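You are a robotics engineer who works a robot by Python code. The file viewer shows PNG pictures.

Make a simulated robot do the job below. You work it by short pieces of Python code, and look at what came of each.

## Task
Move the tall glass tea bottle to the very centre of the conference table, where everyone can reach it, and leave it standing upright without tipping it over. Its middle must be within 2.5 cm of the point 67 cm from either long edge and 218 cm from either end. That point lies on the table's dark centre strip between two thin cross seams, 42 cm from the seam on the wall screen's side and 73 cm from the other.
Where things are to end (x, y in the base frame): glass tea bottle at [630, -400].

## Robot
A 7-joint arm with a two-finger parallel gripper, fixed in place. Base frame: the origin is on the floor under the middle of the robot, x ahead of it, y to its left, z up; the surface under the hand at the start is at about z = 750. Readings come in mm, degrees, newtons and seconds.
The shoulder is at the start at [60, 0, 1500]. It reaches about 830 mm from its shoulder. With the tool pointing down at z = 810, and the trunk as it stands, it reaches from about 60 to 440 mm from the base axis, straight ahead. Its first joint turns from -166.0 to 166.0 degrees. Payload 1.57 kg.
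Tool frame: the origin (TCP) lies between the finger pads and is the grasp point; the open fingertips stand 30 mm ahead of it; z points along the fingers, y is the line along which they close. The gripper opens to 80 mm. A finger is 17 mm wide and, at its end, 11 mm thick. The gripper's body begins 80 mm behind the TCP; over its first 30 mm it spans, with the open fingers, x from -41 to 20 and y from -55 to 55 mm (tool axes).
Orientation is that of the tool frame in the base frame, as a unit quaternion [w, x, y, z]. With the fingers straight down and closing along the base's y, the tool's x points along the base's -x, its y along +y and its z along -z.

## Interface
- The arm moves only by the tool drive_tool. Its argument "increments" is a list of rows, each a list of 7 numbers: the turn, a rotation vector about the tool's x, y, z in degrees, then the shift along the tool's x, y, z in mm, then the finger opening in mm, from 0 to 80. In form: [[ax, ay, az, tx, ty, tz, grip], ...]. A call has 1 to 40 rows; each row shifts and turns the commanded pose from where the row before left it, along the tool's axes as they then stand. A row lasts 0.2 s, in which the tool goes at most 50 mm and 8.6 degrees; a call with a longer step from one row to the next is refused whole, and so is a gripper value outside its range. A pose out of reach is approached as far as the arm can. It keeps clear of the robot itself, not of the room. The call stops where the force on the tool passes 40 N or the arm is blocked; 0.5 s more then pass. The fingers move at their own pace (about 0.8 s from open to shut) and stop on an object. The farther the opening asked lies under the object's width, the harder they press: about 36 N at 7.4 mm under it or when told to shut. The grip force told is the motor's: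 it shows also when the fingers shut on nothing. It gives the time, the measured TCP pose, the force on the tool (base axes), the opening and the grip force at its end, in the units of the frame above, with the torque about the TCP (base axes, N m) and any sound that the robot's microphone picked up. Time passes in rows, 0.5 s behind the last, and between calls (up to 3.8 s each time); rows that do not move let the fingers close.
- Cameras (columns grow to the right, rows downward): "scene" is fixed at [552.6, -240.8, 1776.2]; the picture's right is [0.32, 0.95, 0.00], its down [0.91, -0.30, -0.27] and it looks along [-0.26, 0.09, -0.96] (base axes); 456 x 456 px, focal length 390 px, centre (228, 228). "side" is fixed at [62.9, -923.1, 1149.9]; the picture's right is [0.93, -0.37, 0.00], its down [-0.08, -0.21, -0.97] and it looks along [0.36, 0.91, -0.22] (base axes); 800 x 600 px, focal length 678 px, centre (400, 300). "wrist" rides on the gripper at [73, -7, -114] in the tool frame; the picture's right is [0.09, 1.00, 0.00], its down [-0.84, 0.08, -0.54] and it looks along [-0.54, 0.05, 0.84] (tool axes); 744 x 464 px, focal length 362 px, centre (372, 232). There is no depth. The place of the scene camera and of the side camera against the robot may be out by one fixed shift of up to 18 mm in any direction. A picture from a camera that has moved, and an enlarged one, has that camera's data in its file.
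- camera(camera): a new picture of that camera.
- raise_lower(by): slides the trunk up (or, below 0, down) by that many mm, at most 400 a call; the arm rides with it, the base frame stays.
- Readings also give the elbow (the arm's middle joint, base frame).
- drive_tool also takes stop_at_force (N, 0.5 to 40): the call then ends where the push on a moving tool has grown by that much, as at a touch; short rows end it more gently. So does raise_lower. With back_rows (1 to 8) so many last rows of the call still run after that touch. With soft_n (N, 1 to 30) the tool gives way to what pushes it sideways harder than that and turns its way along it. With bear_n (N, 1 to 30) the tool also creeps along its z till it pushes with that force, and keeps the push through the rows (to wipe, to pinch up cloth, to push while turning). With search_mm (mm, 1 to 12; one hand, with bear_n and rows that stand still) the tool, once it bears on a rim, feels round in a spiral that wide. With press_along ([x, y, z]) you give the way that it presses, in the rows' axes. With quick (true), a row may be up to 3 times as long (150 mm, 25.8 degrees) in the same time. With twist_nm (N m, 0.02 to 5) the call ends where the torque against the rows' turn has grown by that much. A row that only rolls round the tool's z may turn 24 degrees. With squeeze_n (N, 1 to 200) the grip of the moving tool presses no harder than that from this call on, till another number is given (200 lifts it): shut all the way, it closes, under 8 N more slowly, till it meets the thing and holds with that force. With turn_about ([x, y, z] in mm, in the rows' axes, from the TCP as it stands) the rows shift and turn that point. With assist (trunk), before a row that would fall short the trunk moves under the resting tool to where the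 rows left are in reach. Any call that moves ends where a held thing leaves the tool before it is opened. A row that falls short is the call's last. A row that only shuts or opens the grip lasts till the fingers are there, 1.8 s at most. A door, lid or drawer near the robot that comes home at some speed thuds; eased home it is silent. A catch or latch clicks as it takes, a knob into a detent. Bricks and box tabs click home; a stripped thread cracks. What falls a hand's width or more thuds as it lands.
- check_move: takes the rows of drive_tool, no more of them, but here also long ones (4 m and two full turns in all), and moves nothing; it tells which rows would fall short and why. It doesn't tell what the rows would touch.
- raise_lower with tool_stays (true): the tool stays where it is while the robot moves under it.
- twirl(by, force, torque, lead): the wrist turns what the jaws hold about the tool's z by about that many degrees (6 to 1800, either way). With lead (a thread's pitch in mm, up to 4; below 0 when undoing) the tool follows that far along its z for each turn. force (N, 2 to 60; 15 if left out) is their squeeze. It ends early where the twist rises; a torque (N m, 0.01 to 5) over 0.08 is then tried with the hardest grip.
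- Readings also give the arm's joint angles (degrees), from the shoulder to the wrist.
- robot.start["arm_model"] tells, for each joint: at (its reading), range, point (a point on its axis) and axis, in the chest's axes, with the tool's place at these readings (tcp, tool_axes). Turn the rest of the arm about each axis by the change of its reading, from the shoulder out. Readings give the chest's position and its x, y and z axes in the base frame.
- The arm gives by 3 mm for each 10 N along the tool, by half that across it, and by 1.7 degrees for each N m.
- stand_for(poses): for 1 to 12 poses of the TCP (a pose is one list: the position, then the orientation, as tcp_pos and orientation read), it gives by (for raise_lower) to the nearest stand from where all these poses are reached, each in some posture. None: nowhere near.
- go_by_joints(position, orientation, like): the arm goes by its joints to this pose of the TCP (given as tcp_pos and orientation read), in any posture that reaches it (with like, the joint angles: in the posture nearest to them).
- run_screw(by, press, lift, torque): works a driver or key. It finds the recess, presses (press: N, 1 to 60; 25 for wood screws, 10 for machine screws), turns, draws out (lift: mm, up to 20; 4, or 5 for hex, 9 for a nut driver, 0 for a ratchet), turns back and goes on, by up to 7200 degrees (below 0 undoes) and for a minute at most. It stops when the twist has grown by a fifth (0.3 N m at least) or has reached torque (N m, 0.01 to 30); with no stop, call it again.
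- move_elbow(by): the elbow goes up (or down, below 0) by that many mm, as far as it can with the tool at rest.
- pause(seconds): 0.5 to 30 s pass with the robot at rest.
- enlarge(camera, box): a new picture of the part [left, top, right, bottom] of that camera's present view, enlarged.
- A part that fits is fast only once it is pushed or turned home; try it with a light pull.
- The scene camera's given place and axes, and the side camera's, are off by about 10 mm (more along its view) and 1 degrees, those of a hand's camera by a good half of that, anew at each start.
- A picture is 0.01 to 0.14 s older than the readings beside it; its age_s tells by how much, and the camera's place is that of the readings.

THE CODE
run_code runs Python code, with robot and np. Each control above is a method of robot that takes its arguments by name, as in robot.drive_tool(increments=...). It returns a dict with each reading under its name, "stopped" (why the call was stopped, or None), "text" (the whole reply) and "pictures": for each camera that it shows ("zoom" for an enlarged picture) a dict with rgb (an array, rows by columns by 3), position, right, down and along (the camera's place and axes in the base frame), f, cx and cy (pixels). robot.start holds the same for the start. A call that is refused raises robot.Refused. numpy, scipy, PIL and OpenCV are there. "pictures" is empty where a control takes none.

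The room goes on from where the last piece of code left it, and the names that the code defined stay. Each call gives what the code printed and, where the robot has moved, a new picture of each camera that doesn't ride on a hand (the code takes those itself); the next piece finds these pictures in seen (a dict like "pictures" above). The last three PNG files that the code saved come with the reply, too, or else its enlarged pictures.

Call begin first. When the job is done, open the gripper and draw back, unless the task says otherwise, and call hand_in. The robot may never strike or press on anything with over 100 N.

Request:
begin()

```text
The code runs in /workdir/runs/start0.
time: 0.0
tcp_pos: [452.2, -204.8, 1049.4]
orientation: [0.001, 0.0, 1.0, 0.0]
contact_force: [0.0, -0.2, -0.7]
torque: [0.0, -0.01, 0.01]
grip_width: 79.9
gripper_force: 0.0
joint angles: [54.7, 26.2, -38.5, 81.1, 16.3, -101.7, -15.7]
elbow: [165.0, -112.3, 1242.1]
trunk travel left (down, up): [-875.0, 115.0]
chest position: [-0.2, 0.7, 1500.5]
chest axes: [[1.0, 0.0, 0.0], [0.0, 1.0, 0.0], [0.0, 0.0, 1.0]]
at 0 s; pictures: scene, side
```

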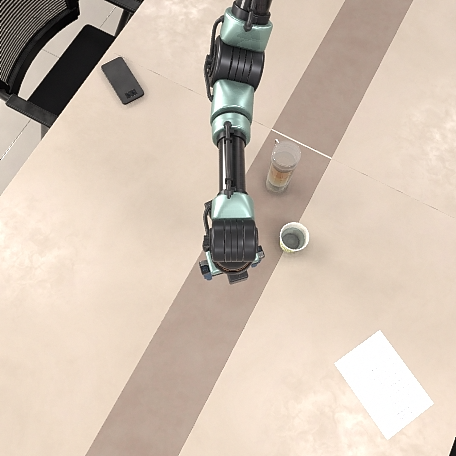

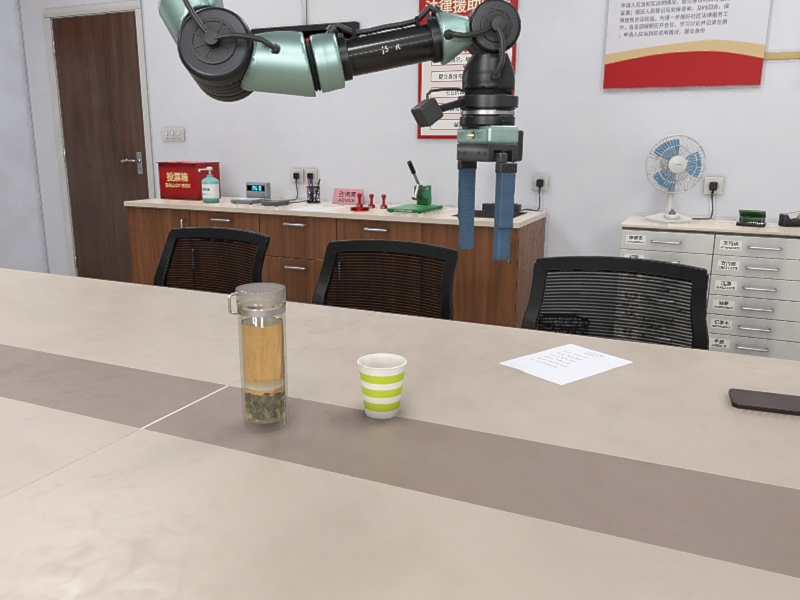

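```python
import numpy as np, json
from PIL import Image
S=robot.start
print(S.keys())
for k,v in S.items():
    if k not in('pictures','text'): print(k,v)
for k,p in S['pictures'].items():
    print(k,{a:b for a,b in p.items() if a!='rgb'})
def ray(p,u,v):
    d=np.array(p['along'])+np.array(p['right'])*(u-p['cx'])/p['f']+np.array(p['down'])*(v-p['cy'])/p['f']
    return np.array(p['position'],float),d/np.linalg.norm(d)
def onz(p,u,v,z=750):
    o,d=ray(p,u,v); return o+d*(z-o[2])/d[2]
def proj(p,X):
    d=np.array(X,float)-np.array(p['position']); z=d@np.array(p['along'])
    return np.array([p['cx']+p['f']*(d@np.array(p['right']))/z,p['cy']+p['f']*(d@np.array(p['down']))/z])
sc=S['pictures']['scene']; sd=S['pictures']['side']
print('bottle',onz(sc,277,184),onz(sd,265,424))
print('cup',onz(sc,292,240),onz(sd,382,413))
print('target',proj(sc,[630,-400,750]),proj(sd,[630,-400,750]))
a=robot.enlarge(camera='scene',box=[240,120,340,270])
b=robot.enlarge(camera='side',box=[200,260,430,450])
w=robot.camera(camera='wrist')
Image.fromarray(a['pictures']['zoom']['rgb']).save('a.png')
Image.fromarray(b['pictures']['zoom']['rgb']).save('b.png')
Image.fromarray(w['pictures']['wrist']['rgb']).save('w.png')
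```

```text
dict_keys(['stopped', 'text', 'time', 'tcp_pos', 'orientation', 'contact_force', 'torque', 'grip_width', 'gripper_force', 'joint angles', 'elbow', 'trunk travel left (down, up)', 'chest position', 'chest axes', 'pictures', 'arm_model'])
stopped None
time 0.0
tcp_pos [452.2, -204.8, 1049.4]
orientation [0.001, 0.0, 1.0, 0.0]
contact_force [0.0, -0.2, -0.7]
torque [0.0, -0.01, 0.01]
grip_width 79.9
gripper_force 0.0
joint angles [54.7, 26.2, -38.5, 81.1, 16.3, -101.7, -15.7]
elbow [165.0, -112.3, 1242.1]
trunk travel left (down, up) [-875.0, 115.0]
chest position [-0.2, 0.7, 1500.5]
chest axes [[1.0, 0.0, 0.0], [0.0, 1.0, 0.0], [0.0, 0.0, 1.0]]
arm_model {'at': [54.67, 26.21, -38.51, 81.14, 16.3, -101.73, -15.74], 'range': [[-164.0, 164.0], [-66.0, 124.0], [-147.0, 147.0], [2.0, 147.0], [-164.0, 164.0], [-115.0, 115.0], [-172.0, 172.0]], 'point': [[60.0, 0.0, 90.0], [60.0, 0.0, 0.0], [83.0, -32.4, -80.7], [164.3, -114.5, -258.7], [258.1, -149.8, -267.6], [450.3, -204.0, -226.1], [450.3, -204.0, -296.1]], 'axis': [[0.0, 0.0, -1.0], [-0.8159, -0.5783, 0.0], [0.2554, -0.3604, -0.8972], [-0.3154, -0.9082, 0.275], [0.9424, -0.2657, 0.2033], [-0.2714, -0.9625, 0.0002], [-0.0001, -0.0002, -1.0]], 'slides': [False, False, False, False, False, False, False], 'tcp': [450.3, -204.1, -451.1], 'tool_axes': [[-1.0, 0.0001, 0.0001], [0.0001, 1.0, -0.0002], [-0.0001, -0.0002, -1.0]]}
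scene {'position': array([ 552.6, -240.8, 1776.2]), 'right': array([0.3161, 0.9487, 0.    ]), 'down': array([ 0.913 , -0.3041, -0.272 ]), 'along': array([-0.2581,  0.086 , -0.9623]), 'f': 389.8, 'cx': 228.0, 'cy': 228.0, 'age_s': 0.018}
wrist {'position': array([ 377.8, -211.7, 1163.8]), 'right': array([-9.360e-02,  9.956e-01, -8.000e-04]), 'down': array([0.8365, 0.0791, 0.5423]), 'along': array([ 0.5399,  0.0501, -0.8402]), 'f': 361.9, 'cx': 372.0, 'cy': 232.0, 'age_s': 0.027}
side {'position': array([  62.9, -923.1, 1149.9]), 'right': array([ 0.9308, -0.3654,  0.    ]), 'down': array([-0.0819, -0.2087, -0.9745]), 'along': array([ 0.3561,  0.9071, -0.2242]), 'f': 678.4, 'cx': 400.0, 'cy': 300.0, 'age_s': 0.034}
bottle [198.53733647  23.11259029 750.        ] [217.86450124  12.89791612 750.        ]
cup [364.31846455   4.8966123  750.        ] [391.6601497  -10.53684714 750.        ]
target [176.27689705 390.73144687] [698.16777771 507.2872738 ]
at 0 s; pictures: a.png, b.png, w.png
```

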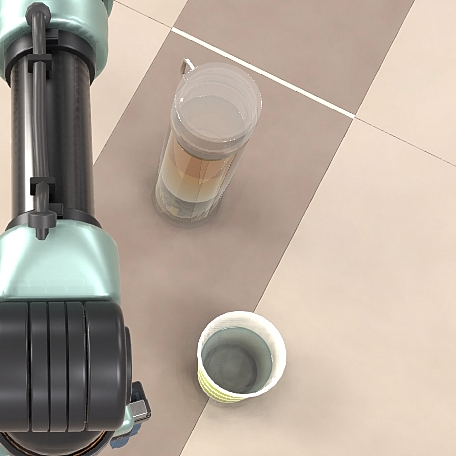

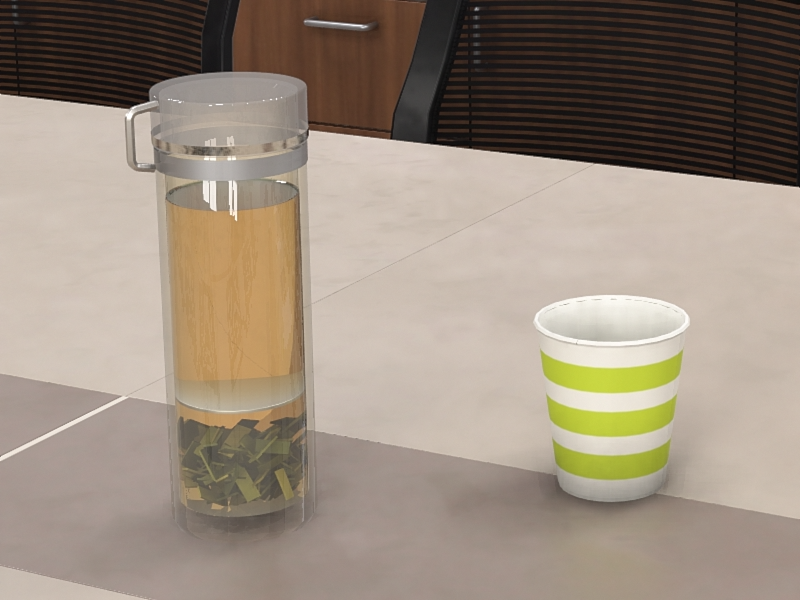

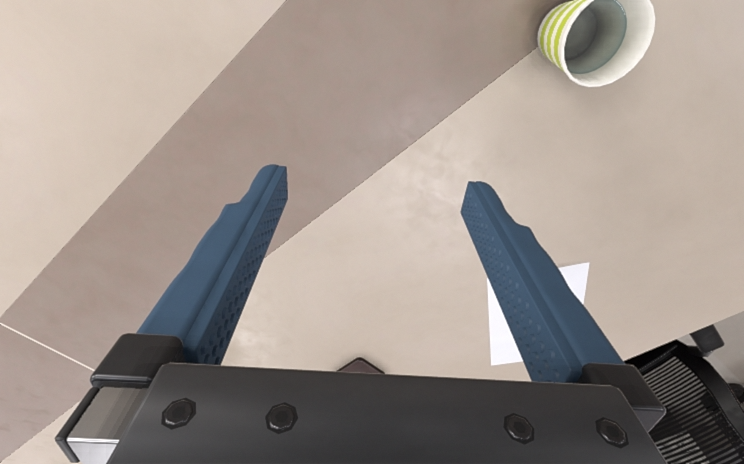

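```python
from scipy.spatial.transform import Rotation as Rot, Slerp
def tri(*rs):
    A=np.zeros((3,3));b=np.zeros(3)
    for o,d in rs:
        M=np.eye(3)-np.outer(d,d);A+=M;b+=M@o
    X=np.linalg.solve(A,b)
    return X,[np.linalg.norm(np.cross(X-o,d)) for o,d in rs]
za=a['pictures']['zoom']; zb=b['pictures']['zoom']
print({k:v for k,v in za.items() if k!='rgb'},{k:v for k,v in zb.items() if k!='rgb'})
print('top',tri(ray(za,218,101),ray(zb,228,89)))
print('bot',tri(ray(za,188,194),ray(zb,244,514)))
print('cuptop',tri(ray(za,242,355),ray(zb,612,320)))
print('loop',tri(ray(za,185,64),ray(zb,127,112)))
print('seam ends',onz(za,172,29),onz(za,355,117),onz(sd,141,428),onz(sd,228,385))
def q2R(q): return Rot.from_quat([q[1],q[2],q[3],q[0]])
def R2q(R):
    q=R.as_quat(); return [float(q[3]),float(q[0]),float(q[1]),float(q[2])]
def ori(az,th):
    az,th=np.radians([az,th])
    z=np.array([np.cos(az)*np.cos(th),np.sin(az)*np.cos(th),-np.sin(th)])
    y=np.array([-np.sin(az),np.cos(az),0]); x=np.cross(y,z)
    return Rot.from_matrix(np.c_[x,y,z])
for th in (20,30,40):
    print(th,'target',robot.stand_for(poses=[[630,-400,880]+R2q(ori(-35,th)),[630,-400,940]+R2q(ori(-35,th))])['text'])
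    for az in (-90,-60,-35,0):
        print(th,az,robot.stand_for(poses=[[210,18,880]+R2q(ori(az,th))])['text'])
```

```text
{'position': array([ 552.6, -240.8, 1776.2]), 'right': array([0.3161, 0.9487, 0.    ]), 'down': array([ 0.913 , -0.3041, -0.272 ]), 'along': array([-0.2581,  0.086 , -0.9623]), 'f': 1185.0, 'cx': 39.5, 'cy': 328.3, 'age_s': 0.018} {'position': array([  62.9, -923.1, 1149.9]), 'right': array([ 0.9308, -0.3654,  0.    ]), 'down': array([-0.0819, -0.2087, -0.9745]), 'along': array([ 0.3561,  0.9071, -0.2242]), 'f': 2142.3, 'cx': 668.4, 'cy': 126.3, 'age_s': 0.034}
top (array([213.77305374,  14.82553002, 956.66908097]), [np.float64(7.984954812794954), np.float64(7.98495481279497)])
bot (array([210.04081581,  17.39094207, 755.1411529 ]), [np.float64(10.327197605197327), np.float64(10.327197605197458)])
cuptop (array([382.93181773, -10.98477933, 836.35866029]), [np.float64(9.12328344430654), np.float64(9.123283444306603)])
loop (array([170.92581562,   4.92073146, 950.66758523]), [np.float64(5.143825030999861), np.float64(5.143825030999835)])
seam ends [ 31.97180362  67.98560125 750.        ] [174.4406328  200.32845618 750.        ] [ 48.48025327  63.96458211 750.        ] [189.74728214 201.18627569 750.        ]
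20 target by: -500.0
20 -90 by: -200.0
20 -60 by: -200.0
20 -35 by: -100.0
20 0 by: -100.0
30 target by: -500.0
30 -90 by: -100.0
30 -60 by: -100.0
30 -35 by: -100.0
30 0 by: -100.0
40 target by: -400.0
40 -90 by: -100.0
40 -60 by: -100.0
40 -35 by: -100.0
40 0 by: 0.0
at 0 s; pictures: scene, side
```

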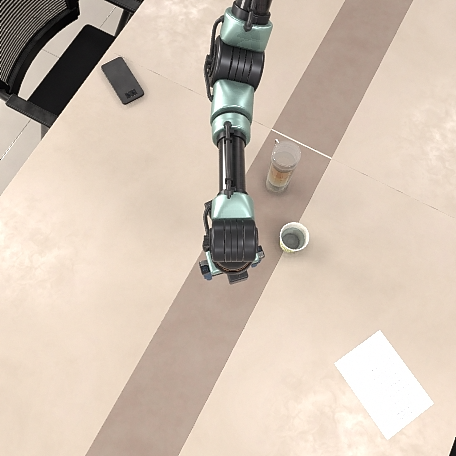

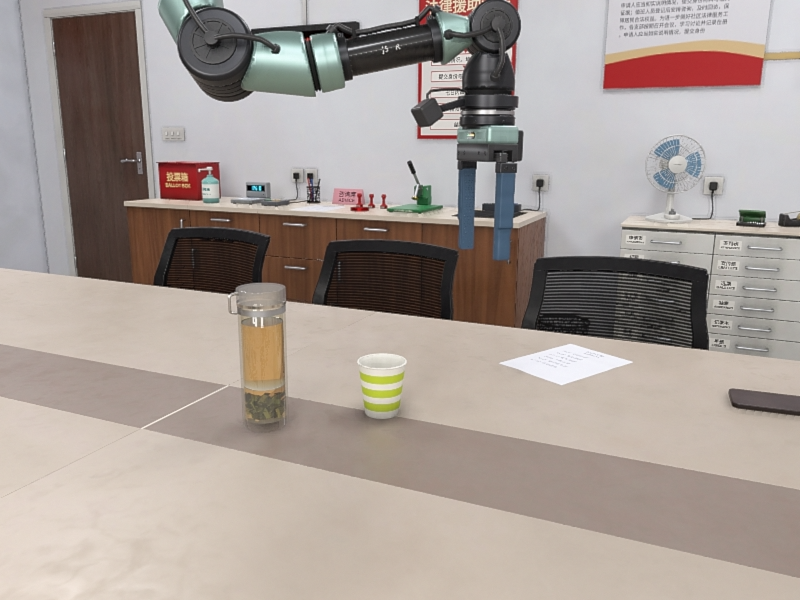

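```python
AM=S['arm_model']
def fk(q,chest=(0,0,1500)):
    R=np.eye(3);t=np.zeros(3);pts=[]
    for i in range(7):
        p=np.array(AM['point'][i]);ax=np.array(AM['axis'][i]);ax=ax/np.linalg.norm(ax)
        pts.append(R@p+t+chest)
        Ri=Rot.from_rotvec(ax*np.radians(q[i]-AM['at'][i])).as_matrix()
        t=t+R@(p-Ri@p);R=R@Ri
    return R@np.array(AM['tcp'])+t+chest,R@np.array(AM['tool_axes']).T,np.array(pts)
print(fk([0]*7))
last=S
def pose(r=None):
    r=r or last
    return np.array(r['tcp_pos'],float),q2R(r['orientation'])
def rows_to(p0,R0,p1,R1,grip,step=25,astep=5,n=None):
    p0=np.array(p0,float);p1=np.array(p1,float)
    ang=np.degrees((R0.inv()*R1).magnitude())
    n=n or max(1,int(np.ceil(max(np.linalg.norm(p1-p0)/step,ang/astep))))
    sl=Slerp([0,1],Rot.concatenate([R0,R1]));rows=[];pp,Rp=p0,R0
    for i in range(1,n+1):
        s=i/n;p=p0+(p1-p0)*s;R=sl(s)
        rows.append([*map(float,np.degrees((Rp.inv()*R).as_rotvec())),*map(float,Rp.inv().apply(p-pp)),float(grip)])
        pp,Rp=p,R
    return rows
p0,R0=pose()
for th in (30,40):
  for P,az in (([630,-400,880],-35),([210,18,885],-35),([210,18,885],-70),([210,18,885],-90),([210,18,885],20)):
    r=robot.check_move(increments=rows_to(p0,R0,P,ori(az,th),80,n=12))
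    print(th,P,az,r['text'])
```

```text
(array([ 6.00842474e+01, -3.40171313e-02,  6.75076222e+02]), array([[-1.00000001e+00,  6.31175066e-05, -9.16410517e-06],
       [ 6.30975028e-05,  1.00000002e+00,  2.97306573e-07],
       [ 9.18412378e-06,  3.06728156e-07, -1.00000002e+00]]), array([[6.00000000e+01, 0.00000000e+00, 1.59000000e+03],
       [6.00000000e+01, 0.00000000e+00, 1.50000000e+03],
       [6.00060864e+01, 2.87780662e-02, 1.41004863e+03],
       [9.02639934e+01, 5.41879691e-02, 1.20000445e+03],
       [6.00260325e+01, 2.81983892e-02, 1.10403880e+03],
       [6.00678676e+01, 1.95413499e-02, 9.00076236e+02],
       [6.00701653e+01, 3.49362131e-02, 8.30076238e+02]]))
30 [630, -400, 880] -35 would fall short: row 8, 9, 10, 11, 12 (row 8: the arm is stretched; short by 5.0 mm and 1.0 degrees; the last pose is in reach with the trunk moved by -300.0 mm; with assist the robot looks for a place from which the rows are in reach)
30 [210, 18, 885] -35 every row is in reach
30 [210, 18, 885] -70 every row is in reach
30 [210, 18, 885] -90 every row is in reach
30 [210, 18, 885] 20 every row is in reach
40 [630, -400, 880] -35 would fall short: row 8, 9, 10, 11, 12 (row 8: the arm is stretched; short by 14.0 mm and 3.0 degrees; the last pose is in reach with the trunk moved by -300.0 mm; with assist the robot looks for a place from which the rows are in reach)
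40 [210, 18, 885] -35 every row is in reach
40 [210, 18, 885] -70 every row is in reach
40 [210, 18, 885] -90 every row is in reach
40 [210, 18, 885] 20 every row is in reach
at 0 s; pictures: scene, side
```

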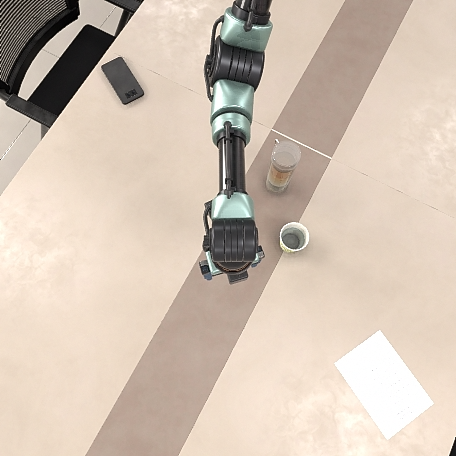

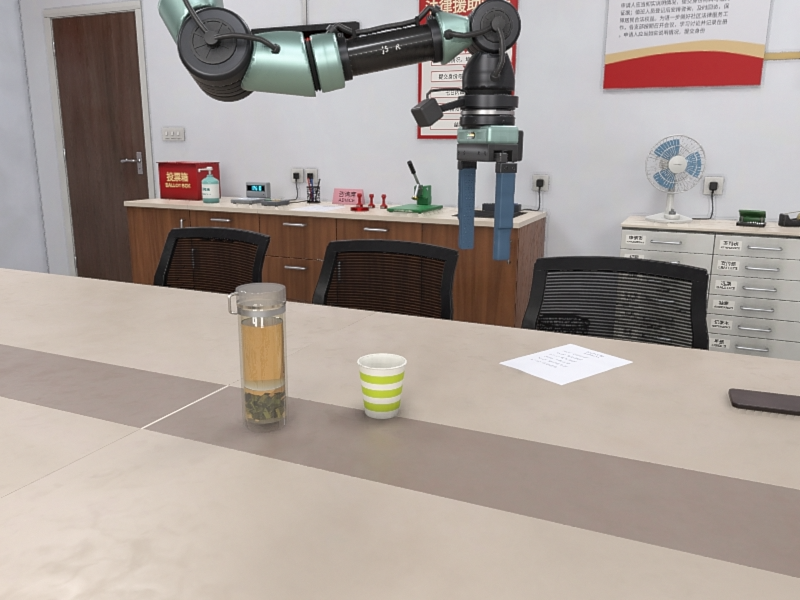

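```python
def show(r):
    print({k:r.get(k) for k in ('stopped','time','tcp_pos','orientation','contact_force','torque','grip_width','gripper_force','joint angles','elbow','chest position')})
    if 'sound' in r['text'].lower(): print(r['text'])
def go(P,R,grip,step=25,astep=5,**kw):
    global last
    p0,R0=pose()
    rows=rows_to(p0,R0,P,R,grip,step,astep)
    assert len(rows)<=40,len(rows)
    c=robot.check_move(increments=rows)['text']
    if 'every row is in reach' not in c:
        print('NOT MOVED',c); raise RuntimeError(c)
    last=robot.drive_tool(increments=rows,**kw); show(last); return last
W={}
def snap(name,cam='wrist'):
    p=robot.camera(camera=cam)['pictures'][cam]; W[name]=p
    Image.fromarray(p['rgb']).save(name+'.png'); return p
W['w0']=S['pictures']['wrist']
go([330,-120,1100],ori(0,90),80)
snap('w1')
go([170,20,1100],ori(0,90),80)
snap('w2')
```

```text
{'stopped': None, 'time': 2.5, 'tcp_pos': [328.2, -119.2, 1100.1], 'orientation': [-0.002, 0.001, 1.0, -0.002], 'contact_force': [0.4, 0.1, -0.1], 'torque': [0.01, 0.01, -0.01], 'grip_width': 79.9, 'gripper_force': 0.1, 'joint angles': [112.0, 23.2, -101.6, 122.5, 25.0, -115.4, 2.1], 'elbow': [44.5, -116.7, 1220.3], 'chest position': [1.0, -1.1, 1499.1]}
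NOT MOVED would fall short: row 8, 9 (row 8: joint 4 at its end (1 is at the shoulder); short by 25.0 mm and 0.0 degrees; the last pose is in reach with the trunk moved by 50.0 mm; with assist the robot looks for a place from which the rows are in reach)
Traceback (most recent call last):
  File "code4", line 21, in <module>
    go([170,20,1100],ori(0,90),80)
    ~~^^^^^^^^^^^^^^^^^^^^^^^^^^^^
  File "code4", line 12, in go
    print('NOT MOVED',c); raise RuntimeError(c)
                          ^^^^^^^^^^^^^^^^^^^^^
RuntimeError: would fall short: row 8, 9 (row 8: joint 4 at its end (1 is at the shoulder); short by 25.0 mm and 0.0 degrees; the last pose is in reach with the trunk moved by 50.0 mm; with assist the robot looks for a place from which the rows are in reach)
at 3 s; pictures: scene, side, w1.png
```

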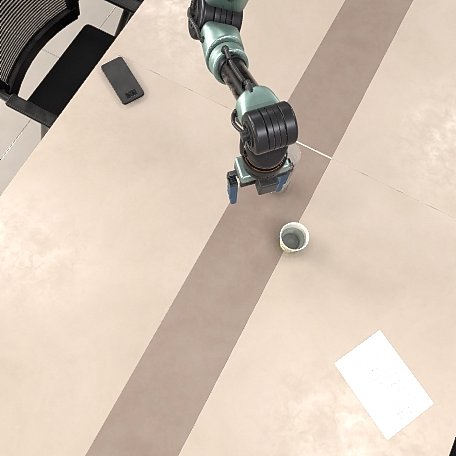

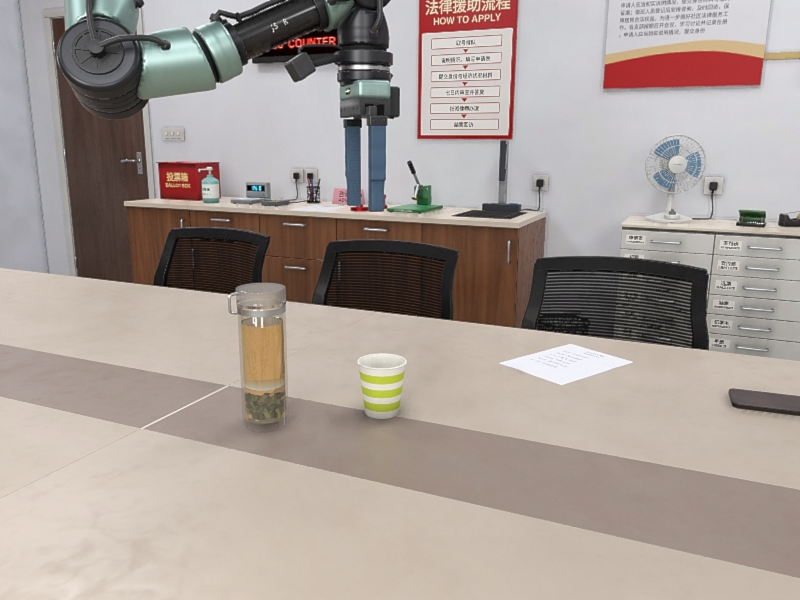

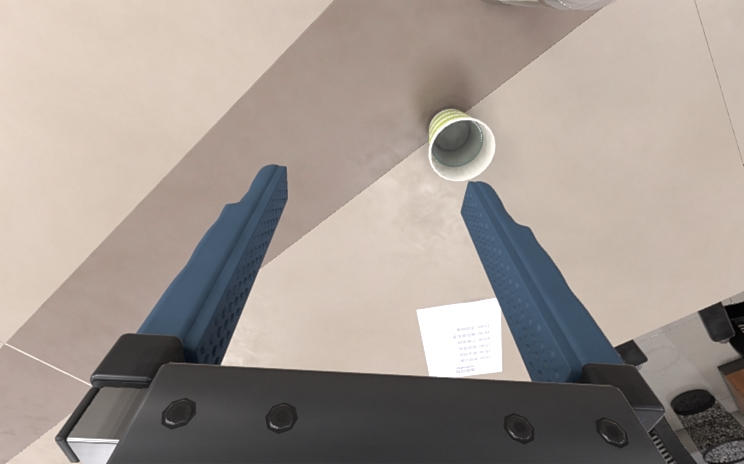

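```python
def chain(wps,grip,step=40,astep=8,start=None):
    p,R=start or pose(); rows=[]
    for P,Q in wps:
        rows+=rows_to(p,R,P,Q,grip,step,astep); p,R=np.array(P,float),Q
    return rows
B=np.array([210,18,885.])
for az in (-90,-75,-60,-35,0):
    d=np.array([np.cos(np.radians(az)),np.sin(np.radians(az)),0])
    wps=[(B-40*d+[0,0,165],ori(az*0.7,55)),(B-120*d+[0,0,100],ori(az,40)),(B-110*d,ori(az,25)),(B,ori(az,25)),(B+[0,0,120],ori(az,25))]
    rows=chain(wps,80)
    print(az,len(rows),robot.check_move(increments=rows)['text'])
```

```text
-90 22 would fall short: row 9, 10, 11, 12, 13, 15, 19 (row 9: joint 6, 7 at its end (1 is at the shoulder); short by 11.0 mm and 4.0 degrees; another posture of the arm reaches the last pose; with assist the robot looks for a place from which the rows are in reach)
-75 21 would fall short: row 6, 7, 8, 9, 17, 18, 20, 21 (row 6: joint 3 at its end (1 is at the shoulder); short by 28.0 mm and 8.0 degrees; another posture of the arm reaches the last pose; with assist the robot looks for a place from which the rows are in reach)
-60 19 would fall short: row 4, 5, 6, 7, 8, 9, 10, 11, 12, 13 (row 4: joint 3 at its end (1 is at the shoulder); short by 6.0 mm and 1.0 degrees; another posture of the arm reaches the last pose; with assist the robot looks for a place from which the rows are in reach)
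-35 18 would fall short: row 4, 5, 6, 7, 8, 9, 10, 11, 12 (row 4: joint 3 at its end (1 is at the shoulder); short by 38.0 mm and 7.0 degrees; another posture of the arm reaches the last pose; with assist the robot looks for a place from which the rows are in reach)
0 18 would fall short: row 4, 5, 6, 7, 8, 9, 10, 11, 12 (row 4: joint 3 at its end (1 is at the shoulder); short by 35.0 mm and 6.0 degrees; another posture of the arm reaches the last pose; with assist the robot looks for a place from which the rows are in reach)
at 3 s; pictures: scene, side
```

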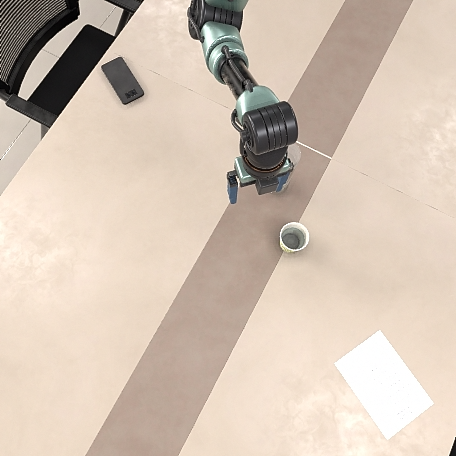

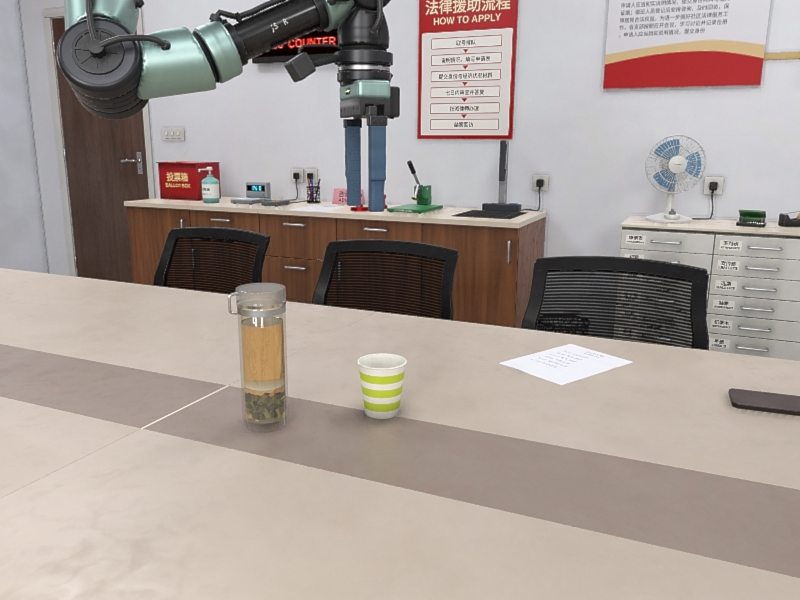

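```python
from scipy.optimize import least_squares
lo,hi=np.array(AM['range']).T
def ik(P,R,q0,h=1500,wq=0.02):
    q0=np.clip(np.array(q0,float),lo+1e-3,hi-1e-3)
    def f(q):
        p,M,_=fk(q,(0,0,h))
        return np.r_[p-P,np.degrees(Rot.from_matrix(M.T@R.as_matrix()).as_rotvec())*4,wq*(q-q0)]
    s=least_squares(f,q0,bounds=(lo,hi)); return s.x,np.linalg.norm(s.fun[:6])
np.set_printoptions(precision=1,suppress=True,linewidth=160)
for az,q0 in ((-90,[30,-30,0,80,0,0,0]),(-75,[30,-30,0,80,0,0,0]),(-35,[30,-30,0,80,0,0,0]),(0,[0,-30,0,80,0,0,0])):
    d=np.array([np.cos(np.radians(az)),np.sin(np.radians(az)),0])
    print('az',az); q=q0
    for P,R,h in [(B-120*d+[0,0,160],ori(az,45),1500),(B-110*d,ori(az,25),1500),(B,ori(az,25),1500),(B+[0,0,60],ori(az,25),1500),([260,-120,945],ori((az-45)/2,25),1450),([420,-260,945],ori(-40,25),1350),([630,-400,945],ori(-35,25),1230),([630,-400,885],ori(-35,25),1230)]:
        q,e=ik(np.array(P,float),R,q,h); print(np.array(P),q,round(e,1),'elbow',fk(q,(0,0,h))[2][3])
```

```text
az -90
[ 210.  138. 1045.] [ 62.4 -66.  -54.7  96.3  74.6  73.6 -65.6] 0.0 elbow [ -41.9  248.  1362. ]
[210. 128. 885.] [104.6 -36.5 -72.7  11.6  58.3  90.5 -18.7] 22.8 elbow [ 131.1  158.4 1253.5]
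[210.  18. 885.] [ 85.5 -33.  -57.3  39.6  62.5  78.7 -32.4] 0.0 elbow [  73.8  151.  1239.4]
[210.  18. 945.] [ 71.4 -44.3 -46.1  67.6  63.   73.9 -46.1] 0.0 elbow [  18.5  191.4 1270.8]
[ 260 -120  945] [ 58.9 -46.4 -25.   99.7  66.6  34.  -69.1] 0.0 elbow [ -31.5  176.5 1223.3]
[ 420 -260  945] [103.9 -31.5 -45.3 110.2  20.  -30.7 -47.3] 0.0 elbow [ 114.2  129.3 1083. ]
[ 630 -400  945] [ 51.1  36.5 -26.9  69.4   1.9 -38.4  15.2] 0.0 elbow [ 196.2 -147.1 1004.8]
[ 630 -400  885] [ 49.2  35.5 -26.3  58.9  -1.  -27.6  17.6] 0.0 elbow [ 198.5 -139.9 1001.6]
az -75
[ 178.9  133.9 1045. ] [ 46.2 -66.  -50.9 103.2  77.5  69.  -71. ] 0.0 elbow [-107.4  208.5 1360.5]
[181.5 124.3 885. ] [ 91.5 -33.6 -73.   11.8  57.4  89.6 -19.1] 8.6 elbow [  93.1  157.9 1245.3]
[210.  18. 885.] [ 66.2 -33.8 -48.   49.   60.   71.3 -36.4] 0.0 elbow [  20.   146.4 1239.5]
[210.  18. 945.] [ 57.2 -45.3 -39.9  73.5  60.4  66.  -48.3] 0.0 elbow [ -30.5  176.2 1272.7]
[ 260 -120  945] [ 51.5 -46.8 -19.8 101.8  66.7  28.5 -68.2] 0.0 elbow [ -56.   162.5 1224. ]
[ 420 -260  945] [101.5 -30.3 -44.4 110.2  18.5 -30.1 -44.1] 0.0 elbow [ 107.3  125.7 1080. ]
[ 630 -400  945] [ 51.1  36.5 -26.9  69.4   1.9 -38.4  15.2] 0.0 elbow [ 196.3 -147.  1004.7]
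[ 630 -400  885] [ 49.2  35.5 -26.2  58.9  -1.  -27.6  17.6] 0.0 elbow [ 198.6 -139.8 1001.6]
az -35
[ 111.7   86.8 1045. ] [ -4.8 -66.  -37.  119.6  91.7  62.  -80.5] 0.0 elbow [-204.8   -3.8 1355.9]
[119.9  81.1 885. ] [  6.6 -31.7 -48.5  51.5  77.4  79.8 -35.4] 0.0 elbow [ -77.    38.6 1234.2]
[210.  18. 885.] [ -2.3 -30.9 -27.8  65.4  76.7  64.2 -44.1] 0.0 elbow [ -71.4    8.9 1228.8]
[210.  18. 945.] [ -4.3 -41.2 -24.5  86.1  78.3  61.1 -55.9] 0.0 elbow [-117.4   -0.8 1256.2]
[ 260 -120  945] [ -7.5 -46.3  -0.9 105.2  93.6  43.  -70.3] 0.0 elbow [-134.5  -25.1 1221. ]
[ 420 -260  945] [ -46.3  -35.5   47.2  110.2  145.9   45.4 -108.8] 0.0 elbow [ -32.8 -129.1 1093.8]
[ 630 -400  945] [  25.1   35.1   10.7   67.5  164.    36.6 -172. ] 25.5 elbow [ 235.7  -88.6 1001.6]
[ 630 -400  885] [ 68.1  57.8 -92.1  57.1 164.   27.5 -90.9] 15.7 elbow [ 182.5 -223.8 1069.3]
az 0
[  90.   18. 1045.] [-70.  -66.  -26.2 126.6 106.7  74.9 -70.3] 0.0 elbow [ -42.7 -242.5 1353.2]
[100.  18. 885.] [-62.  -33.4 -33.1  62.   94.5  83.9 -33.1] 0.0 elbow [ -22.3 -119.4 1235.7]
[210.  18. 885.] [-71.3 -35.1 -10.8  71.2  94.2  69.3 -40. ] 0.0 elbow [   6.9 -138.7 1237.6]
[210.  18. 945.] [-71.6 -45.1  -9.9  91.1  96.2  69.9 -50.7] 0.0 elbow [  -5.5 -179.9 1267.1]
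[ 260 -120  945] [-66.5 -57.2   4.8 105.3 110.3  68.5 -52.7] 0.0 elbow [ -31.8 -217.4 1262.3]
[ 420 -260  945] [-81.7 -63.9  43.1 110.2 150.9  66.5 -69.3] 0.0 elbow [  43.  -259.9 1198.1]
[ 630 -400  945] [-107.2  -66.    79.4   67.2  164.    32.   -82.2] 34.2 elbow [ 168.6 -250.9 1102.9]
[ 630 -400  885] [-111.9  -59.3   85.2   57.1  164.    27.6  -87.8] 15.7 elbow [ 183.7 -227.  1074.8]
at 3 s; pictures: none, as the robot has not moved
```

```python
B=np.array([210,18,880.])
for az in (-60,-45):
    d=np.array([np.cos(np.radians(az)),np.sin(np.radians(az)),0])
    print('az',az)
    for P,R,h in [(B-60*d+[0,0,170],ori(az,50),1500),(B-130*d+[0,0,110],ori(az,50),1500),(B-110*d,ori(az,22),1450),(B,ori(az,22),1450),(B+[0,0,60],ori(az,22),1450),([260,-120,940],ori((az-45)/2,22),1450),([420,-260,940],ori(-40,22),1350),([630,-400,940],ori(-35,22),1230),([630,-400,880],ori(-35,22),1230)]:
        q,e=ik(np.array(P,float),R,[60,-20,-20,80,10,20,0],h); print(np.array(P),q,round(e,1),'elbow',fk(q,(0,0,h))[2][3])
```

```text
az -60
[ 180.   70. 1050.] [ 30.4 -66.  -39.9 122.2  96.9  57.6 -93.6] 0.0 elbow [-158.4  150.8 1356.8]
[145.  130.6 990. ] [ 36.3 -66.  -40.4 102.2  82.5  54.4 -73.6] 0.0 elbow [-141.8  172.4 1357. ]
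[155.  113.3 880. ] [ 70.8 -53.9 -21.2  50.8   8.6  70.7 -17.9] 0.0 elbow [  -4.   216.9 1250.5]
[210.  18. 880.] [ 72.2 -53.  -20.3  69.7   8.1  50.6 -20. ] 0.0 elbow [   2.   215.1 1246.8]
[210.  18. 940.] [ 70.8 -64.6 -19.3  88.5   6.4  43.4 -21.6] 0.0 elbow [ -15.8  247.7 1295.7]
[ 260 -120  940] [ 66.1 -50.3 -14.9  99.3   2.2  17.7 -14.2] 0.0 elbow [ -18.9  197.2 1235.9]
[ 420 -260  940] [ 62.3 -19.8 -21.4 107.7  -2.1 -21.3  -5.4] 0.0 elbow [  35.    71.6 1058.2]
[ 630 -400  940] [ 45.3  33.6 -16.9  68.7  -0.1 -33.5  10.1] 0.0 elbow [ 200.  -129.   996.1]
[ 630 -400  880] [ 42.6  33.3 -13.9  57.3  -2.4 -22.2  10.8] 0.0 elbow [ 204.1 -122.7  995.2]
az -45
[ 167.6   60.4 1050. ] [ 13.8 -66.  -33.6 127.  104.2  54.4 -99.1] 0.0 elbow [-192.2   79.3 1355. ]
[118.1 109.9 990. ] [ 18.  -66.  -35.4 108.1  88.7  51.1 -78.4] 0.0 elbow [-185.6   98.4 1355.5]
[132.2  95.8 880. ] [ 55.1 -55.9 -16.2  60.6   4.7  62.6 -14.9] 0.0 elbow [ -65.6  195.2 1257.6]
[210.  18. 880.] [ 58.1 -52.2 -16.7  74.9   3.5  44.2 -15.7] 0.0 elbow [ -48.5  190.9 1243.4]
[210.  18. 940.] [ 57.  -63.2 -16.2  93.    2.1  36.9 -16.7] 0.0 elbow [ -71.8  218.2 1289. ]
[ 260 -120  940] [ 54.5 -48.7 -10.2 100.6   1.5  15.6  -9.5] 0.0 elbow [ -55.2  170.7 1229.8]
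[ 420 -260  940] [ 62.3 -19.8 -21.4 107.7  -2.1 -21.3  -5.4] 0.0 elbow [  35.    71.6 1058.2]
[ 630 -400  940] [ 45.3  33.6 -16.9  68.7  -0.1 -33.5  10.1] 0.0 elbow [ 200.  -129.   996.1]
[ 630 -400  880] [ 42.6  33.3 -13.9  57.3  -2.4 -22.2  10.8] 0.0 elbow [ 204.1 -122.7  995.2]
at 3 s; pictures: none, as the robot has not moved
```

```python
last=robot.raise_lower(by=90); show(last)
P=np.array([260,-70,1110.]);R=ori(-50,35)
q,e=ik(P,R,[55,-45,-5,100,0,10,0],1590); print(q,e,fk(q,(0,0,1590))[2][3])
last=robot.go_by_joints(position=list(map(float,P)),orientation=R2q(R),like=list(map(float,q))); show(last)
snap('w2')
```

```text
{'stopped': None, 'time': 4.1, 'tcp_pos': [329.8, -119.4, 1189.8], 'orientation': [-0.002, 0.001, 1.0, -0.002], 'contact_force': [0.3, -0.3, 0.7], 'torque': [-0.02, 0.02, 0.04], 'grip_width': 79.9, 'gripper_force': 0.1, 'joint angles': [111.6, 23.4, -101.6, 122.2, 25.2, -115.2, 2.3], 'elbow': [47.9, -119.0, 1310.7], 'chest position': [-0.6, 1.0, 1590.0]}
[ 70.6 -63.3 -18.8 116.5 -10.5  -1.2  -9.9] 0.007452546466116633 [ -15.7  243.9 1429.7]
{'stopped': None, 'time': 8.3, 'tcp_pos': [259.6, -69.8, 1110.9], 'orientation': [0.418, 0.375, 0.804, -0.194], 'contact_force': [0.0, 0.0, -0.3], 'torque': [-0.01, -0.02, 0.03], 'grip_width': 79.9, 'gripper_force': 0.1, 'joint angles': [70.5, -63.4, -18.7, 116.6, -8.1, -1.3, -12.2], 'elbow': [-16.7, 244.3, 1428.8], 'chest position': [0.6, -0.5, 1590.5]}
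at 8 s; pictures: scene, side, w2.png
```

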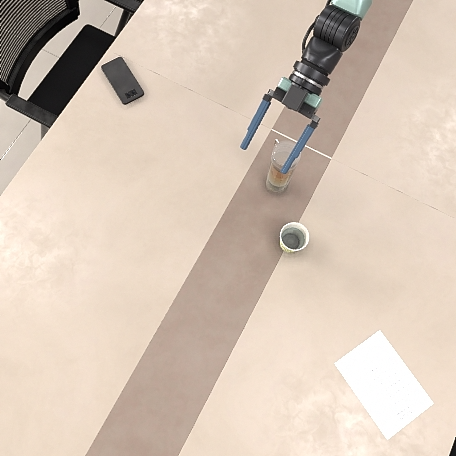

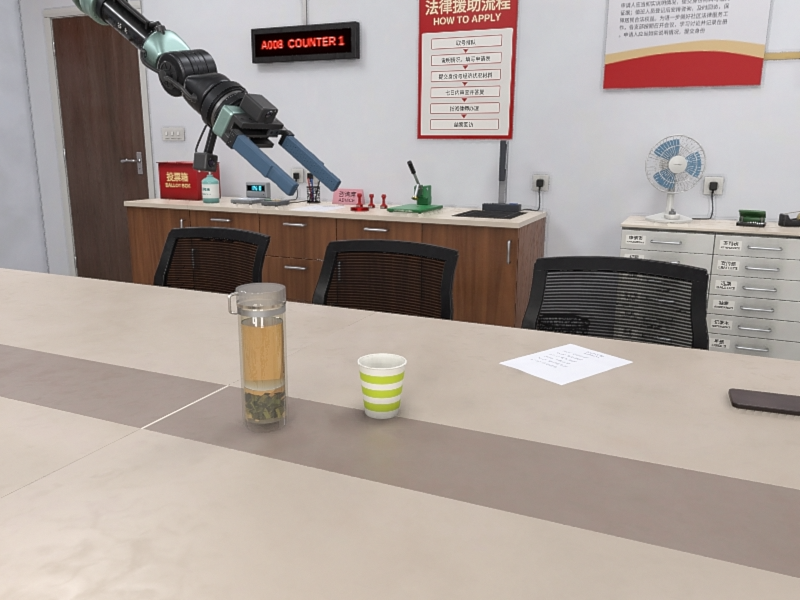

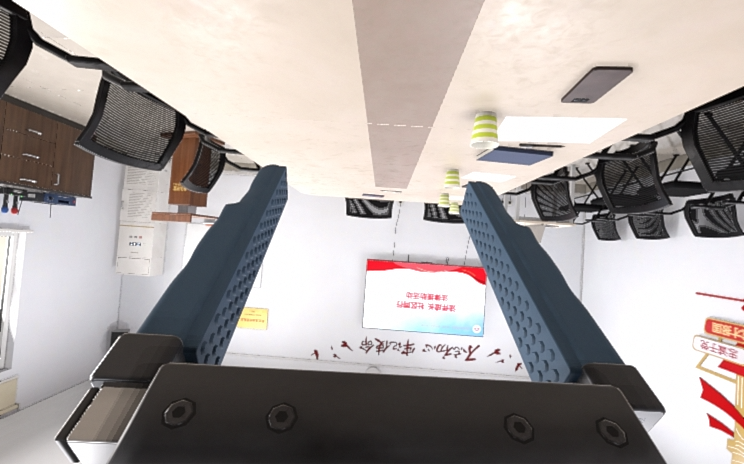

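```python
w=W['w2']; print('far seam',onz(w,368,124),onz(w,432,126))
print('far seam w0',onz(W['w0'],0,323),'w1',onz(W['w1'],4,343))
go([145,130,1060],ori(-60,55),80)
snap('w3')
go([135,148,980],ori(-60,50),80)
snap('w4')
```

```text
far seam [ 874.7 -785.5  750. ] [ 997.  -638.8  750. ]
far seam w0 [ 876.  -772.9  750. ] w1 [ 864.2 -773.   750. ]
{'stopped': None, 'time': 13.7, 'tcp_pos': [146.3, 129.1, 1058.4], 'orientation': [0.262, 0.475, 0.826, -0.149], 'contact_force': [-1.1, 0.2, 0.0], 'torque': [0.01, 0.03, 0.01], 'grip_width': 79.9, 'gripper_force': 0.1, 'joint angles': [23.9, -54.4, -44.1, 102.1, -78.3, -66.0, 102.9], 'elbow': [-143.8, 111.9, 1396.4], 'chest position': [0.7, -0.8, 1590.9]}
{'stopped': None, 'time': 14.9, 'tcp_pos': [134.7, 148.3, 982.1], 'orientation': [0.296, 0.471, 0.812, -0.175], 'contact_force': [0.2, 0.3, -0.6], 'torque': [0.0, 0.03, 0.0], 'grip_width': 79.9, 'gripper_force': 0.2, 'joint angles': [31.1, -43.2, -50.1, 73.5, -85.9, -67.2, 123.4], 'elbow': [-92.3, 118.4, 1356.0], 'chest position': [0.9, -0.5, 1590.9]}
at 15 s; pictures: scene, side, w3.png, w4.png
```

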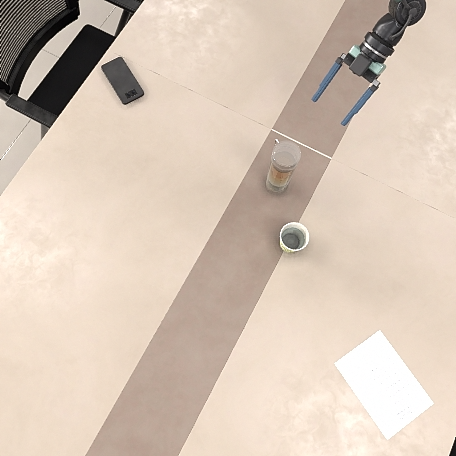

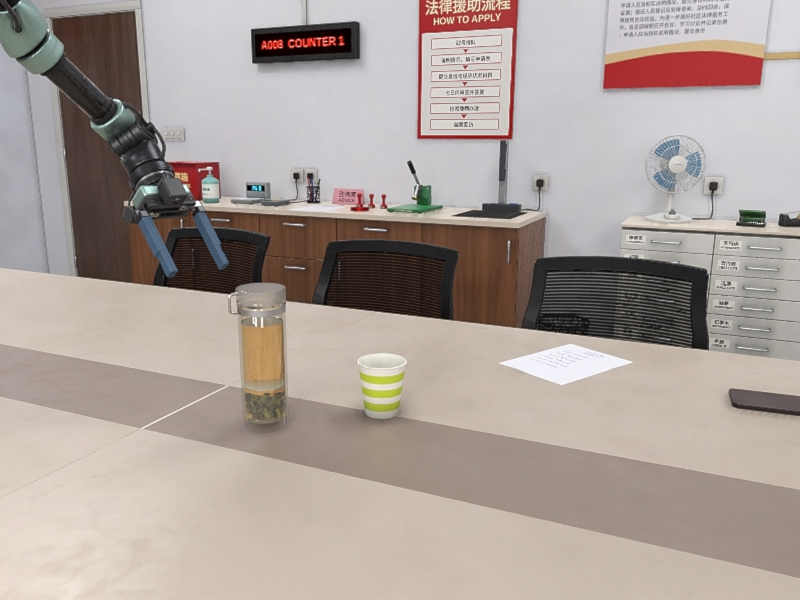

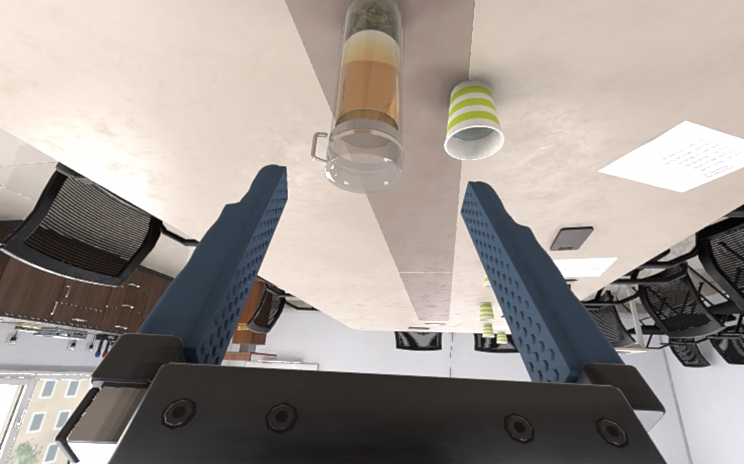

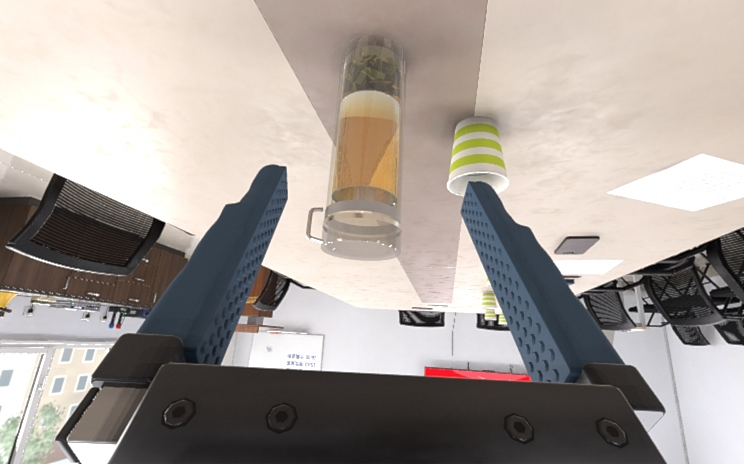

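```python
z=robot.enlarge(camera='wrist',box=[240,20,520,280])['pictures']['zoom']; W['z4']=z; Image.fromarray(z['rgb']).save('z4.png')
print({k:v for k,v in z.items() if k!='rgb'}, z['rgb'].shape)
p,R=pose()
for y in (-40,40):
    for x in (-7,0,7): print(x,y,proj(W['w4'],p+R.apply([x,y,30])))
print('top',tri(ray(W['w3'],364,172),ray(W['w4'],361,248),ray(za,218,101),ray(zb,228,89)))
print('top wrist only',tri(ray(W['w3'],364,172),ray(W['w4'],361,248)))
print('bottom',onz(W['w4'],376,56))
az=-60;d=np.array([np.cos(np.radians(az)),np.sin(np.radians(az)),0])
for th in (22,30):
    rows=chain([(B-120*d+[0,0,40],ori(az,th)),(B-90*d,ori(az,th)),(B,ori(az,th)),(B+[0,0,60],ori(az,th)),([260,-120,940],ori(-50,th))],80)
    print(th,len(rows),robot.check_move(increments=rows)['text'])
```

```text
{'position': array([  65. ,  257.1, 1021.8]), 'right': array([ 0.8,  0.6, -0.1]), 'down': array([ 0.2, -0.2,  1. ]), 'along': array([ 0.5, -0.8, -0.3]), 'f': 645.8, 'cx': 357.7, 'cy': 378.3, 'age_s': 0.016} (464, 744, 3)
-7 -40 [281.6 201.5]
0 -40 [281.  187.4]
7 -40 [280.3 172.6]
-7 40 [457.3 215.8]
0 40 [460.7 202.4]
7 40 [464.3 188.4]
top (array([211.7,  15.3, 953.2]), [np.float64(1.8111296744660688), np.float64(3.974273278359898), np.float64(7.644096723344319), np.float64(9.231306474468639)])
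top wrist only (array([217.3,   3.4, 945.9]), [np.float64(0.2883724506787871), np.float64(0.2883724506787449)])
bottom [215.9   6.9 750. ]
22 15 would fall short: row 3, 4, 5, 6 (row 3: the arm is stretched; short by 9.0 mm and 4.0 degrees; another posture of the arm reaches the last pose; with assist the robot looks for a place from which the rows are in reach)
30 14 would fall short: row 3, 4, 5 (row 3: the arm is stretched; short by 18.0 mm and 5.0 degrees; another posture of the arm reaches the last pose; with assist the robot looks for a place from which the rows are in reach)
at 15 s; pictures: scene, side, z4.png
```

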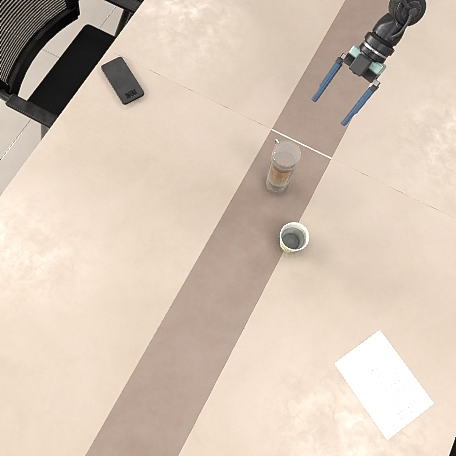

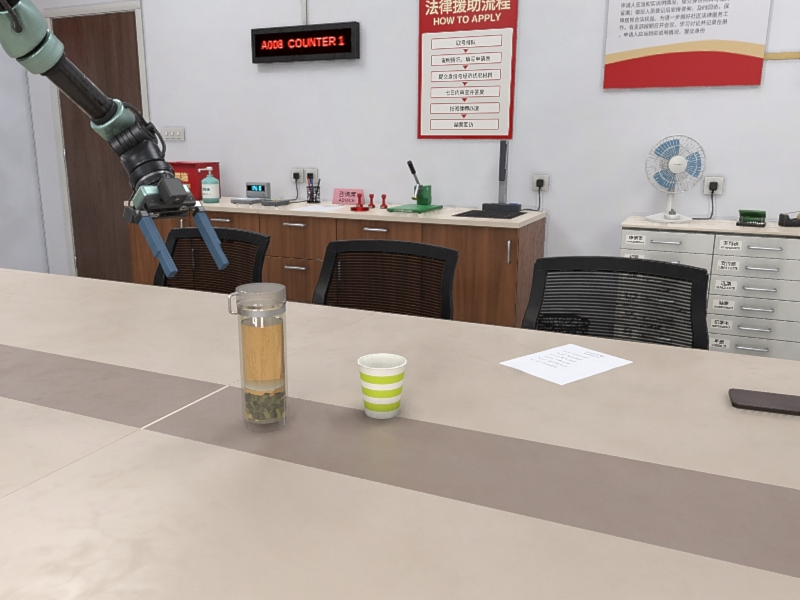

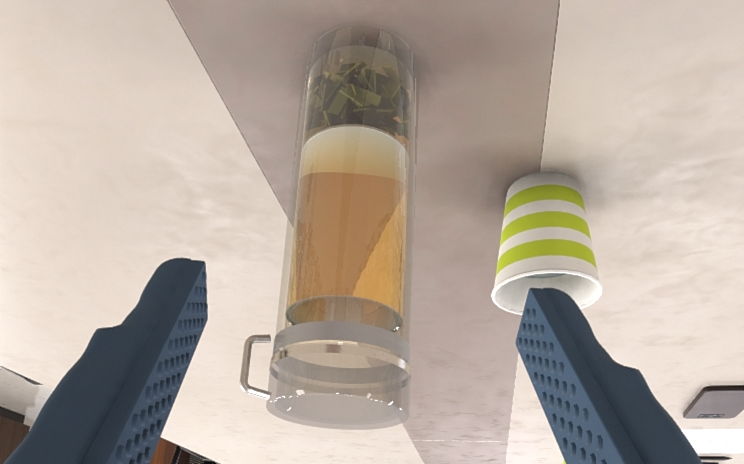

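```python
last=robot.raise_lower(by=-90,tool_stays=True); show(last)
B=np.array([214,9,880.])
for th in (22,30):
    rows=chain([(B-120*d+[0,0,40],ori(az,th)),(B-90*d,ori(az,th)),(B,ori(az,th)),(B+[0,0,60],ori(az,th)),([260,-120,940],ori(-50,th)),([420,-260,940],ori(-40,th))],80)
    print(th,len(rows),robot.check_move(increments=rows)['text'])
q=last['joint angles']
for P,R,h in [(B-120*d+[0,0,40],ori(az,25),1500),(B-90*d,ori(az,25),1500),(B,ori(az,25),1500),(B+[0,0,60],ori(az,25),1500),([260,-120,940],ori(-50,25),1500),([340,-190,940],ori(-45,25),1500),([420,-260,940],ori(-40,25),1400),([520,-330,940],ori(-40,25),1300),([630,-400,940],ori(-35,25),1230),([630,-400,880],ori(-35,25),1230)]:
    q,e=ik(np.array(P,float),R,q,h); print(np.array(P),q,round(e,1),'elbow',fk(q,(0,0,h))[2][3])
```

```text
{'stopped': None, 'time': 16.8, 'tcp_pos': [134.4, 148.1, 981.0], 'orientation': [0.294, 0.471, 0.813, -0.174], 'contact_force': [0.2, 0.5, -0.9], 'torque': [0.02, 0.03, 0.02], 'grip_width': 79.9, 'gripper_force': 0.1, 'joint angles': [24.7, -54.1, -49.2, 96.7, -86.1, -71.7, 110.3], 'elbow': [-140.8, 117.1, 1308.8], 'chest position': [-0.4, 0.4, 1501.7]}
22 21 every row is in reach
30 20 every row is in reach
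[154.  112.9 920. ] [  39.   -34.4  -61.7   52.5 -101.5  -87.3  140.1] 0.0 elbow [ -45.7  120.  1244.4]
[169.   86.9 880. ] [  50.1  -28.2  -67.2   37.6 -102.7  -83.8  148.1] 0.0 elbow [  -2.8  118.6 1230. ]
[214.   9. 880.] [  35.   -27.5  -44.4   55.4 -103.8  -71.3  138.2] 0.0 elbow [ -25.6   85.8 1223.9]
[214.   9. 940.] [  28.2  -38.4  -36.3   78.3 -104.3  -67.9  125.7] 0.0 elbow [ -79.    94.8 1249.8]
[ 260 -120  940] [  17.9  -37.2   -9.7   88.7 -103.2  -39.6  120. ] 0.0 elbow [ -88.5   53.5 1243.1]
[ 340 -190  940] [ 19.8 -24.8  -0.5  83.9 -98.4 -23.5 110.4] 0.0 elbow [ -32.6   33.6 1215. ]
[ 420 -260  940] [-14.6 -20.2  32.1  98.5 -39.3 -26.9  56.6] 0.0 elbow [ -13.   -35.7 1109.6]
[ 520 -330  940] [  3.5   7.4  32.9  95.1  -8.8 -36.4   5.1] 0.0 elbow [ 122.8  -20.2 1005.8]
[ 630 -400  940] [ 19.8  36.1  25.8  68.6  -1.4 -37.6 -14.9] 0.0 elbow [ 242.7  -79.6 1003.7]
[ 630 -400  880] [ 21.8  35.4  25.   57.8   1.6 -26.6 -17.5] 0.0 elbow [ 237.5  -84.7 1001.4]
at 17 s; pictures: scene, side
```

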